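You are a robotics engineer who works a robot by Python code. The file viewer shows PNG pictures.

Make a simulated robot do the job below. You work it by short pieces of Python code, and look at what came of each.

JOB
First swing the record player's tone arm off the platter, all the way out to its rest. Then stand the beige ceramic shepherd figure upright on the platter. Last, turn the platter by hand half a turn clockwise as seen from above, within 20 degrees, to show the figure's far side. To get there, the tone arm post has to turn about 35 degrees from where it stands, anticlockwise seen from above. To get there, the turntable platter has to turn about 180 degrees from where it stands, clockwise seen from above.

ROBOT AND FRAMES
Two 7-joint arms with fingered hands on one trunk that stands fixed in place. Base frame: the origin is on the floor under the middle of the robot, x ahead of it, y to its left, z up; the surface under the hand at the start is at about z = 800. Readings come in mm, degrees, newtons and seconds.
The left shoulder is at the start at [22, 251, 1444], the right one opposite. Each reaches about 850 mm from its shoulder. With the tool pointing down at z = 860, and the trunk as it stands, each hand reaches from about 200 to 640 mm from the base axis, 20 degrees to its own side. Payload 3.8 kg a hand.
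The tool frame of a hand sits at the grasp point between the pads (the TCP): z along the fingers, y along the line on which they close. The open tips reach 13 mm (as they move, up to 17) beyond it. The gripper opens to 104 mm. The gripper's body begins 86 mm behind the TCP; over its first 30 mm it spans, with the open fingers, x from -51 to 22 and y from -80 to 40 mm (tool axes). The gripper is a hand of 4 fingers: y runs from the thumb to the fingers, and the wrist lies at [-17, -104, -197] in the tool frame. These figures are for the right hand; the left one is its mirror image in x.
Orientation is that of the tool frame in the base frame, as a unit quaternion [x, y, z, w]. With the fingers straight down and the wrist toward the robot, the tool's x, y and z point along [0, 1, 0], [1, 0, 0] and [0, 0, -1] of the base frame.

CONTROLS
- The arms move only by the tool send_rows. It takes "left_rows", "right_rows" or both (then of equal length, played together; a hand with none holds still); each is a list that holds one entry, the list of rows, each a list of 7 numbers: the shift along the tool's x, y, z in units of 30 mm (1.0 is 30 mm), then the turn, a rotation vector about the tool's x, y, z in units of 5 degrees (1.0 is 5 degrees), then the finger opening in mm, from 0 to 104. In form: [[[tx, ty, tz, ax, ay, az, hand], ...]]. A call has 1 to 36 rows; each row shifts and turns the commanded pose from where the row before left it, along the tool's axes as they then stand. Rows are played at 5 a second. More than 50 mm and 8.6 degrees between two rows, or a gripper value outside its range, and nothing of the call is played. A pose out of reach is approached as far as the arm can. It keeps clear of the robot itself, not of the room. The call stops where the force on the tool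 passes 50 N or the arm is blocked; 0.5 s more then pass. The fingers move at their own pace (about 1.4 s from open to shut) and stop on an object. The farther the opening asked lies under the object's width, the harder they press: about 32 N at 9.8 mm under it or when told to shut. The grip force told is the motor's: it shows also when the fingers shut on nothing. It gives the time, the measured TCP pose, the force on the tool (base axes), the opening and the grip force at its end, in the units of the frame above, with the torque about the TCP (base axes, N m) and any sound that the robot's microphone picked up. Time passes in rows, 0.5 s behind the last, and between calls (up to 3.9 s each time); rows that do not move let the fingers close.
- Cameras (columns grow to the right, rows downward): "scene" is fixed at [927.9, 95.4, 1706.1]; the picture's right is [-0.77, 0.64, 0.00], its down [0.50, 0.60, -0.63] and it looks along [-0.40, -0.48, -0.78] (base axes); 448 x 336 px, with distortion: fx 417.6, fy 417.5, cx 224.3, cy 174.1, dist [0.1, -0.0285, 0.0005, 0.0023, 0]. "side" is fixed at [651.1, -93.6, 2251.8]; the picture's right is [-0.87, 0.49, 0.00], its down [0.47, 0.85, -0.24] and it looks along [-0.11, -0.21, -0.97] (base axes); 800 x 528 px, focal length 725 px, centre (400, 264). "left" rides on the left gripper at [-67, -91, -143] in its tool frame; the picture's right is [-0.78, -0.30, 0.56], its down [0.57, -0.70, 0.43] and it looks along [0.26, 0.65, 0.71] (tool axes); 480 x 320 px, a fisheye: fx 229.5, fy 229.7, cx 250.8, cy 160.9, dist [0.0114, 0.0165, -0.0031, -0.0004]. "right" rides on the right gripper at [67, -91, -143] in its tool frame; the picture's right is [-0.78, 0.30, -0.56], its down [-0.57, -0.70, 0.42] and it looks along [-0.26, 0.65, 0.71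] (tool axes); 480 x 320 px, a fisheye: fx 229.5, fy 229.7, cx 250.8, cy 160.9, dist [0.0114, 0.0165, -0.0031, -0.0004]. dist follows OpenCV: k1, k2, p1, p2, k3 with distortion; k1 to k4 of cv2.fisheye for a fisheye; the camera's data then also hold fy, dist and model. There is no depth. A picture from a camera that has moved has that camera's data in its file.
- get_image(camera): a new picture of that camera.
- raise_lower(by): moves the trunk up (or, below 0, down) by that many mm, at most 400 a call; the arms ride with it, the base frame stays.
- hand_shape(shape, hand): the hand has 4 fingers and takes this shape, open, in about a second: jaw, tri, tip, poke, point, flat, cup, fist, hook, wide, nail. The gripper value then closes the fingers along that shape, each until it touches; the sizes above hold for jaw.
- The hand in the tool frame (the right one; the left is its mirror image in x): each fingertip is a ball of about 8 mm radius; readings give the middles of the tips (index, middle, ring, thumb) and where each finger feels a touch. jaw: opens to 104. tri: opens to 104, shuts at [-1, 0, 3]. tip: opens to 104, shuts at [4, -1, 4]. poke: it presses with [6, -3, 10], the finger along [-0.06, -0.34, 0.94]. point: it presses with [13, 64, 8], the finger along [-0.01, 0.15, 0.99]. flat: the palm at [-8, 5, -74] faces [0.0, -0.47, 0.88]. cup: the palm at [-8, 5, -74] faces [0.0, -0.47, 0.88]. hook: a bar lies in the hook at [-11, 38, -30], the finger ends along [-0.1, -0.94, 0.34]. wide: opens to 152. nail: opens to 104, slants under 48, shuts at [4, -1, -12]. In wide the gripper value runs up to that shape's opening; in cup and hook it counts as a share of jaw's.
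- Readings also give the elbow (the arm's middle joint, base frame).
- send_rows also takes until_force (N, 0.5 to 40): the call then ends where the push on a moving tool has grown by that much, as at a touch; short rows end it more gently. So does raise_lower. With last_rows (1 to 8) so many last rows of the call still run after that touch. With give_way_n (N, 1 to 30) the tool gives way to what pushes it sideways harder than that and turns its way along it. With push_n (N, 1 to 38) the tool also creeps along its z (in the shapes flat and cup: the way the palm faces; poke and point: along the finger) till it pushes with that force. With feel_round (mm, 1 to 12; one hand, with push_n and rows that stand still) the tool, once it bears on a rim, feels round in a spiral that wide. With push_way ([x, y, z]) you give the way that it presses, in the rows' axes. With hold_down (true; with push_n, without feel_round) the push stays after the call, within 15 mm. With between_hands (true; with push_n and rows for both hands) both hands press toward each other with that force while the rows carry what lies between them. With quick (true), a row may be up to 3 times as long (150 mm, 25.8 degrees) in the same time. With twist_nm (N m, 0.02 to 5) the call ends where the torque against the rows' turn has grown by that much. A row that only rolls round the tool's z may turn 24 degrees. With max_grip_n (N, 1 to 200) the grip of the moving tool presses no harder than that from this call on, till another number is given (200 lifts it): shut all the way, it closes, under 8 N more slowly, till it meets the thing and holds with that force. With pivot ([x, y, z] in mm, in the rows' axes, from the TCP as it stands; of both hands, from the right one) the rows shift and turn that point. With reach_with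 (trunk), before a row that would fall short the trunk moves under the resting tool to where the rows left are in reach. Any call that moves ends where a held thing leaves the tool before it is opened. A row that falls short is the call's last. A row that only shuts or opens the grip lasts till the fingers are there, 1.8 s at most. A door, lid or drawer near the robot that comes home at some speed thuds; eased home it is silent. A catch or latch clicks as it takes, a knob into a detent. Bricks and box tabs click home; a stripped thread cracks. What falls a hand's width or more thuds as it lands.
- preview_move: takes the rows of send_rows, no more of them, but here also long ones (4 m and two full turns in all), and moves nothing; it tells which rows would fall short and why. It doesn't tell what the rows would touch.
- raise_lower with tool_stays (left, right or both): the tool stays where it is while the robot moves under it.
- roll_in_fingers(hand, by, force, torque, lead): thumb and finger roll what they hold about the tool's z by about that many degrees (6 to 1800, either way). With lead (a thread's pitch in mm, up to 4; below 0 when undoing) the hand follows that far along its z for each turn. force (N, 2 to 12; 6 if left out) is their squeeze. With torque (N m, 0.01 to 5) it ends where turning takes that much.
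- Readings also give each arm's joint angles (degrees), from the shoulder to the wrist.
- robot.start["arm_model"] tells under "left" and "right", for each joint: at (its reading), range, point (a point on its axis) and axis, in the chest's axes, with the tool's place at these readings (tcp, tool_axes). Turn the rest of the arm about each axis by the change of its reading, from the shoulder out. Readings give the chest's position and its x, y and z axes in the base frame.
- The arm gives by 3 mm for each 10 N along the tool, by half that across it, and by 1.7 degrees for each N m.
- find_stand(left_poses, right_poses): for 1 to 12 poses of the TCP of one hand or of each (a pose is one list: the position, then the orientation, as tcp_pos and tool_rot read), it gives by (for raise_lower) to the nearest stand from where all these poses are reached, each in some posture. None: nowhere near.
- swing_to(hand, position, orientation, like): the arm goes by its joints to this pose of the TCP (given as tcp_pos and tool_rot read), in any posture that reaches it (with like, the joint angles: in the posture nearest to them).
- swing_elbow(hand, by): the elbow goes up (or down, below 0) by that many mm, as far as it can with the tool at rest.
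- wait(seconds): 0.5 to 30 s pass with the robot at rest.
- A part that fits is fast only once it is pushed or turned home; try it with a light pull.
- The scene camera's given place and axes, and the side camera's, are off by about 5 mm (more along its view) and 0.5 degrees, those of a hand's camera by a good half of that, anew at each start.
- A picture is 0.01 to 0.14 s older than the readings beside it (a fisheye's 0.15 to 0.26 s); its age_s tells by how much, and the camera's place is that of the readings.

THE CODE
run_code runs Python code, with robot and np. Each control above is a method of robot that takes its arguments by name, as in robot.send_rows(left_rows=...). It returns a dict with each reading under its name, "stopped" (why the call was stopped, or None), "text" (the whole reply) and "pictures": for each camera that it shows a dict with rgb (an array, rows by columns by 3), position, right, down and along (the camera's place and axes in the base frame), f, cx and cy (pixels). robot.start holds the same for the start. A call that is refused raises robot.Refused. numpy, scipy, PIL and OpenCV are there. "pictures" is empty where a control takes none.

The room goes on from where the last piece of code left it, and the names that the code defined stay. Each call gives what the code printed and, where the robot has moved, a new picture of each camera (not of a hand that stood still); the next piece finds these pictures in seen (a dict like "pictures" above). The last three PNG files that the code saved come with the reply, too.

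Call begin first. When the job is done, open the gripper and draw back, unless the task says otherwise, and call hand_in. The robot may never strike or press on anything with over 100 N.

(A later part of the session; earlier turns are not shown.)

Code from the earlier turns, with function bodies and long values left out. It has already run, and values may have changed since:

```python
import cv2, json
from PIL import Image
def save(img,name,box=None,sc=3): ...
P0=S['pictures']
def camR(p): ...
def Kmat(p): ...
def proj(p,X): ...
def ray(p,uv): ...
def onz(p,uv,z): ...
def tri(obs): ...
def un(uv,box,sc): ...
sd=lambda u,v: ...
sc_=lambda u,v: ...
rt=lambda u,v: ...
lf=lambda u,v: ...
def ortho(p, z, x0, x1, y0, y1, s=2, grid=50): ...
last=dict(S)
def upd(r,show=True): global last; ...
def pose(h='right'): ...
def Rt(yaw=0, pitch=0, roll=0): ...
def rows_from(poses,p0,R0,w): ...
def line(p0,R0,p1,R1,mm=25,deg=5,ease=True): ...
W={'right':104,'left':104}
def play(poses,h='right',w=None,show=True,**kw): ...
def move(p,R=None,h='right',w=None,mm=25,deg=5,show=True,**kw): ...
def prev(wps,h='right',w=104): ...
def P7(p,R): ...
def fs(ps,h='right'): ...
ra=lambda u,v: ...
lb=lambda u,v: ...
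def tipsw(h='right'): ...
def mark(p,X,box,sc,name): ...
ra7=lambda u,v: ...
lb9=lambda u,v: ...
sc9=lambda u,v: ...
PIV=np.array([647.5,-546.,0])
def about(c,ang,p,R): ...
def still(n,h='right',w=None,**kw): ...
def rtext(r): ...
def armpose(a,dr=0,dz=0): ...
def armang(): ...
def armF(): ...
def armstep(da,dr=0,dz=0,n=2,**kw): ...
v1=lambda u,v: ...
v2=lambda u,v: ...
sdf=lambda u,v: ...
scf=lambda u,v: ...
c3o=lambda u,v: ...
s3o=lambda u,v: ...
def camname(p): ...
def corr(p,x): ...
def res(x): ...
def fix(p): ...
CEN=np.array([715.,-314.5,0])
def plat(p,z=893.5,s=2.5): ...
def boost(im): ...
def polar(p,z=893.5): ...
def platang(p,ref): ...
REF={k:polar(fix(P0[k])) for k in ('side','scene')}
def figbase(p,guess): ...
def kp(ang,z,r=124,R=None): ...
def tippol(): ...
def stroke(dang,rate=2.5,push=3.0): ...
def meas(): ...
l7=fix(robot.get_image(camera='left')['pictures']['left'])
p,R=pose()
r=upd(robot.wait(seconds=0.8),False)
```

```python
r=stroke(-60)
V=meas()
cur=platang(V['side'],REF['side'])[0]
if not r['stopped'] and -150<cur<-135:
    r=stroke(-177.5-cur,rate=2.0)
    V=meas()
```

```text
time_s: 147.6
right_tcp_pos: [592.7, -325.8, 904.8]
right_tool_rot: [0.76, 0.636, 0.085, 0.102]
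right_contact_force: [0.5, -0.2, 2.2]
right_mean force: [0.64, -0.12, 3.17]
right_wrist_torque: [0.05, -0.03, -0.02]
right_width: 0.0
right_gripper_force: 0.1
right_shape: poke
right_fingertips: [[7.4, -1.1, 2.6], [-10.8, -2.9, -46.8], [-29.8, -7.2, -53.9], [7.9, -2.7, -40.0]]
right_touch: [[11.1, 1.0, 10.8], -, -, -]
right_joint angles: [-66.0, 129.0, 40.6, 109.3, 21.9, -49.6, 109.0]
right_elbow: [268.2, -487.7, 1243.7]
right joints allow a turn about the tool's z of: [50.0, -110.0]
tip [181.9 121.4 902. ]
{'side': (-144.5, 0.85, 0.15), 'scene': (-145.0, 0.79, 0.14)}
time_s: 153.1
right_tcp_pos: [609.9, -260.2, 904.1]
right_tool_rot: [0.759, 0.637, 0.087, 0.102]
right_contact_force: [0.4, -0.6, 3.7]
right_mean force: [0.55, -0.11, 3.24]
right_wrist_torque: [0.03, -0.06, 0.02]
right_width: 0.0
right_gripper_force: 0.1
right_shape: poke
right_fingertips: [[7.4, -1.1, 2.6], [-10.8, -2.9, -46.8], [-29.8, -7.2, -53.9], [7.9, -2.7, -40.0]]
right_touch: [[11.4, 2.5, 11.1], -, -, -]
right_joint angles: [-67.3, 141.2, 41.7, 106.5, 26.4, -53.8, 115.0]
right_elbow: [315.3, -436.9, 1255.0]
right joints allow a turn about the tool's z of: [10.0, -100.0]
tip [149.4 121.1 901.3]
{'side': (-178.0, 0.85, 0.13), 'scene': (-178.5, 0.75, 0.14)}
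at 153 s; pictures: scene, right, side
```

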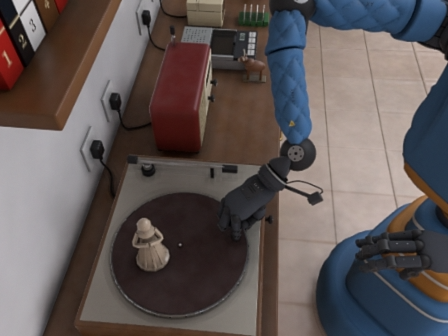

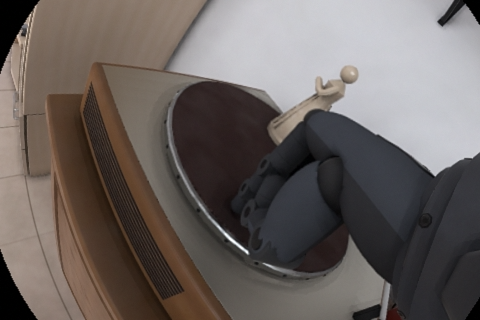

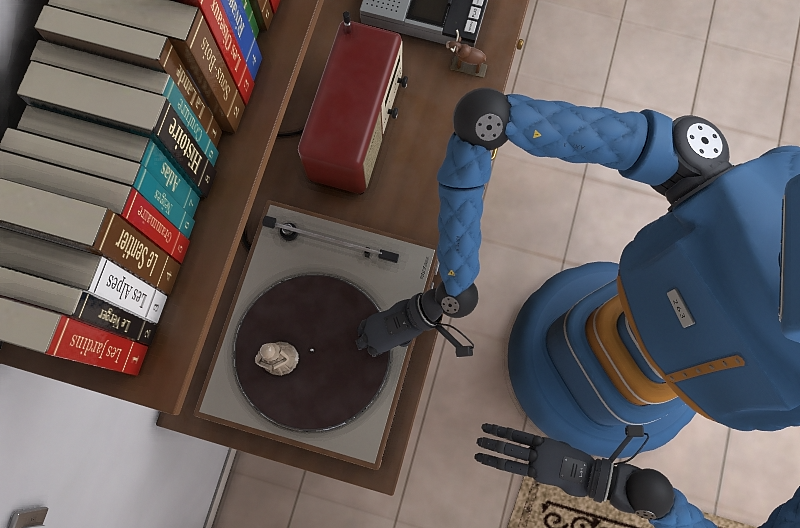

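```python
p,R=pose()
r=play([(p+[0,0,z],R) for z in (2,5,10,18,28,40,55,70,85,100)],w=0)
r=move([440,-270,1090],Rt(-10,10),mm=18)
r=upd(robot.hand_shape(shape='jaw',hand='right'),False); W['right']=104
r=upd(still(3,w=104,max_grip_n=200),False)
r=upd(robot.wait(seconds=3),False); rtext(r)
V=meas()
print('arm at rest, side view:',[np.round(proj(V['side'],PIV+[np.cos(np.radians(134.6))*d,np.sin(np.radians(134.6))*d,920])[0],1) for d in (0,162,205)])
Image.fromarray(np.hstack([cv2.resize(P0['scene']['rgb'],None,fx=2,fy=2,interpolation=cv2.INTER_CUBIC)[:,120:640],cv2.resize(V['scene']['rgb'],None,fx=2,fy=2,interpolation=cv2.INTER_CUBIC)[:,120:640]])).save('a.png')
Image.fromarray(np.hstack([cv2.resize(q['rgb'][0:500,170:520],None,fx=2,fy=2,interpolation=cv2.INTER_CUBIC) for q in (P0['side'],V['side'])])).save('b.png')
l7=fix(robot.get_image(camera='left')['pictures']['left'])
mark(l7,[],(260,60,480,230),5,'c.png')
```

```text
stopped: None
right pos [609.7, -261.6, 1002.3] rot [0.759, 0.638, 0.086, 0.101] F [-0.4, -0.3, 0.2] T [-0.01, 0.01, 0.01] w 0.0 g 0.0 elbow [286.1, -445.4, 1315.1] q [-52.4, 139.6, 40.9, 111.2, 41.4, -52.9, 104.9]
stopped: None
right pos [440.7, -266.9, 1091.2] rot [0.763, 0.641, 0.057, 0.068] F [0.2, 0.9, -0.6] T [0.0, 0.0, -0.01] w 0.0 g 0.1 elbow [159.7, -510.5, 1350.7] q [-20.6, 122.5, 38.1, 143.0, 63.5, -68.1, 95.0]
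time_s: 163.1
right_tcp_pos: [441.0, -266.9, 1091.2]
right_tool_rot: [0.763, 0.641, 0.056, 0.069]
right_contact_force: [0.7, 0.2, 0.1]
right_mean force: [0.1, -0.07, 0.03]
right_wrist_torque: [0.0, 0.0, 0.0]
right_width: 102.4
right_gripper_force: 0.1
right_shape: jaw
right_fingertips: [[11.5, 54.8, 3.9], [-10.4, 59.0, 3.7], [-34.6, 60.1, 0.1], [-0.3, -60.0, 0.8]]
right_joint angles: [-20.7, 122.5, 38.1, 142.9, 63.6, -68.1, 95.0]
right_elbow: [162.9, -515.8, 1350.0]
{'side': (-177.5, 0.89, 0.13), 'scene': (-178.0, 0.84, 0.13)}
arm at rest, side view: [array([286.3, 225.7]), array([367.2, 248.7]), array([388.9, 254.9])]
at 163 s; pictures: scene, right, side, a.png, b.png, c.png
```

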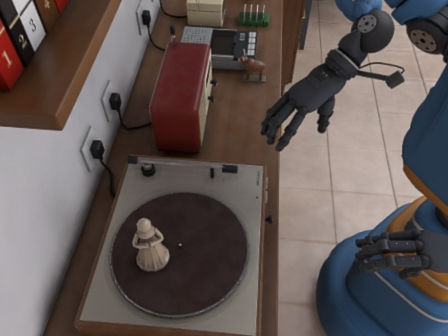

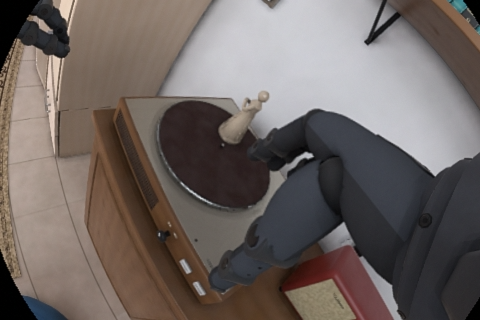

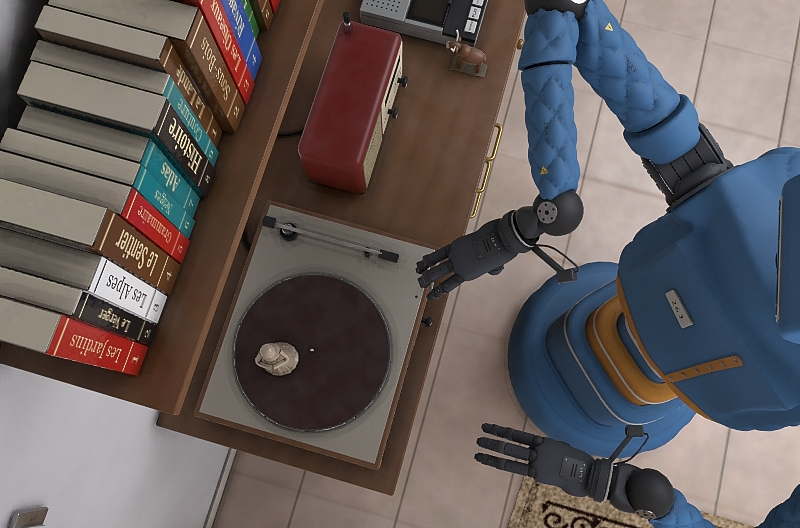

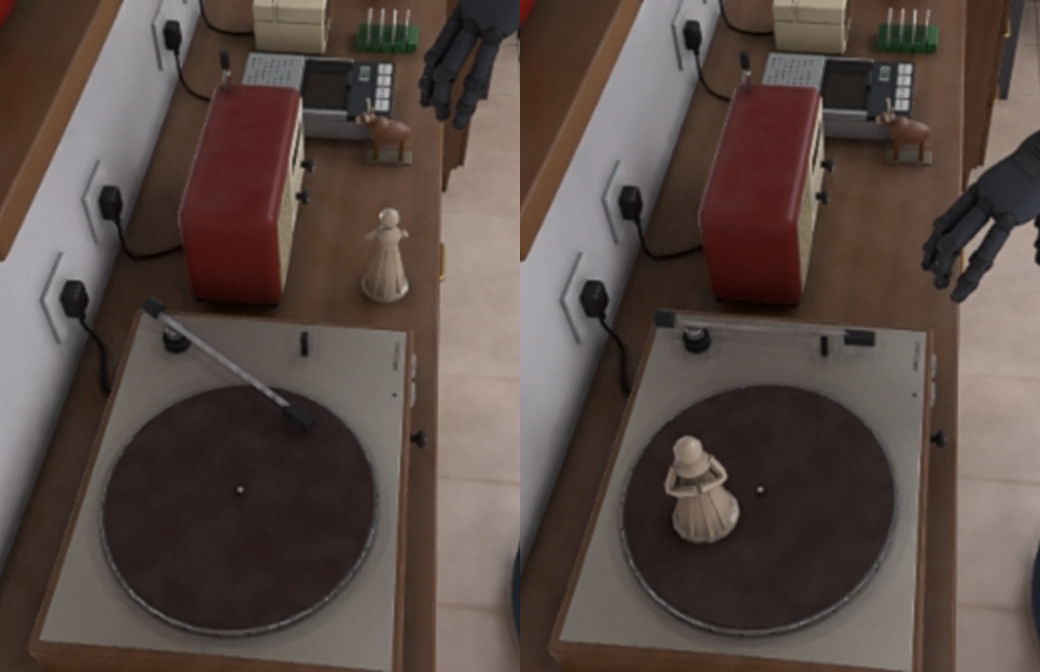

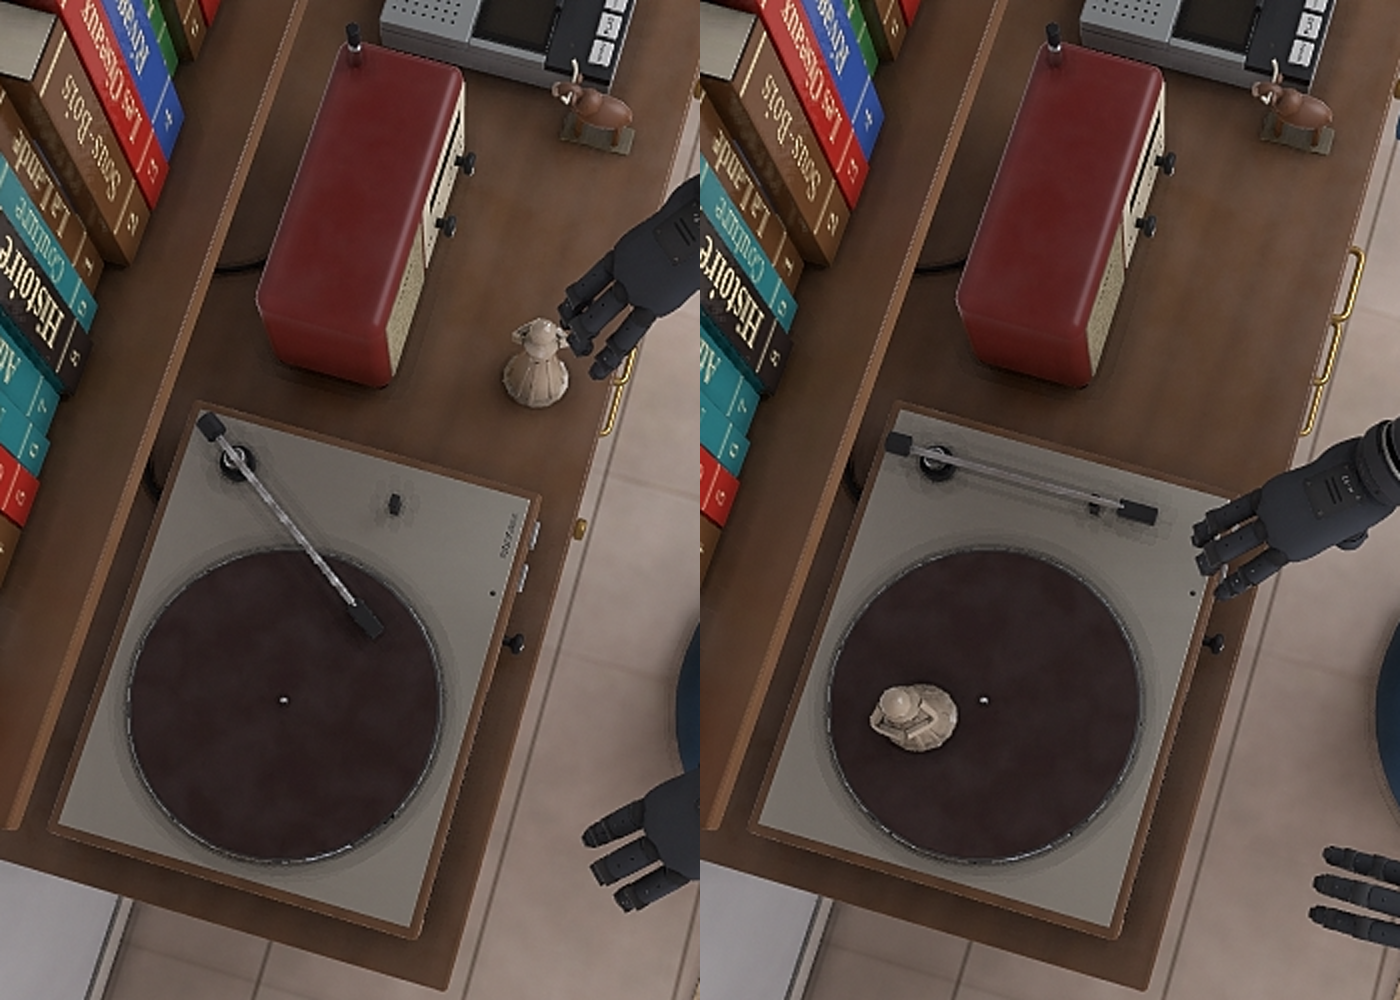

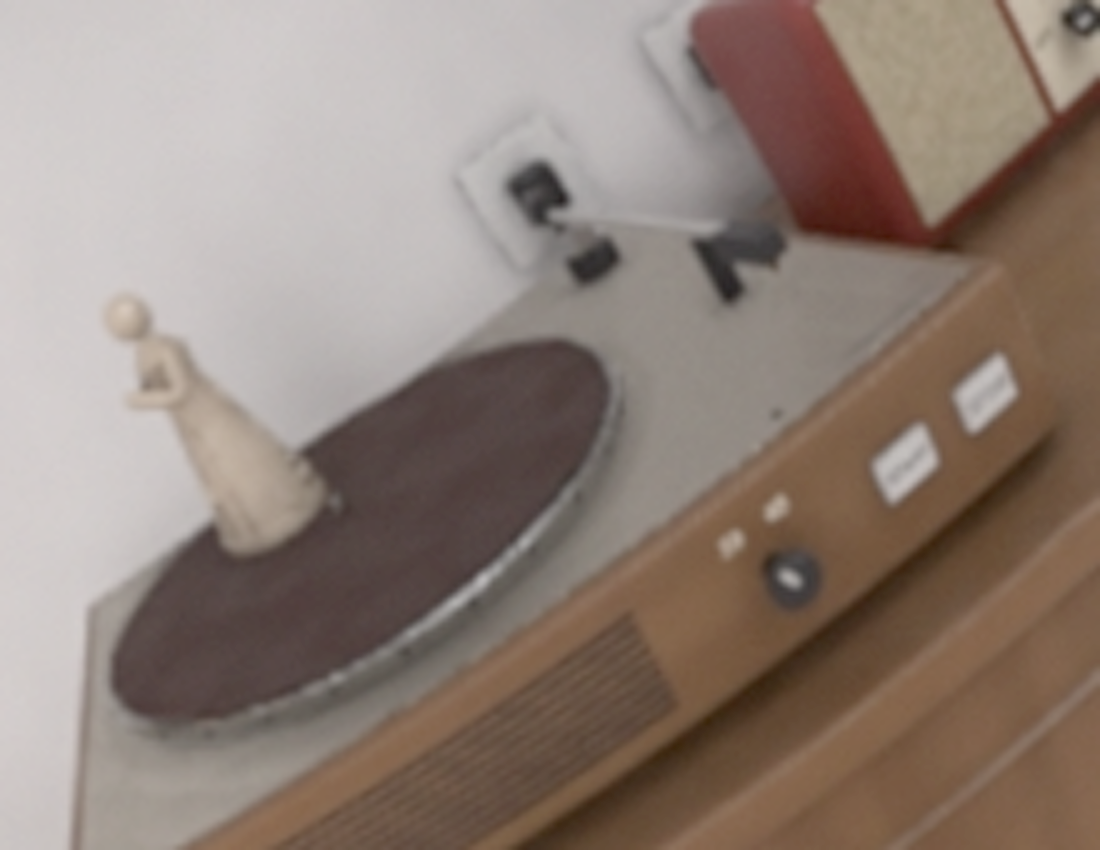

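Request:
hand_in()

```text
Handed in.
```

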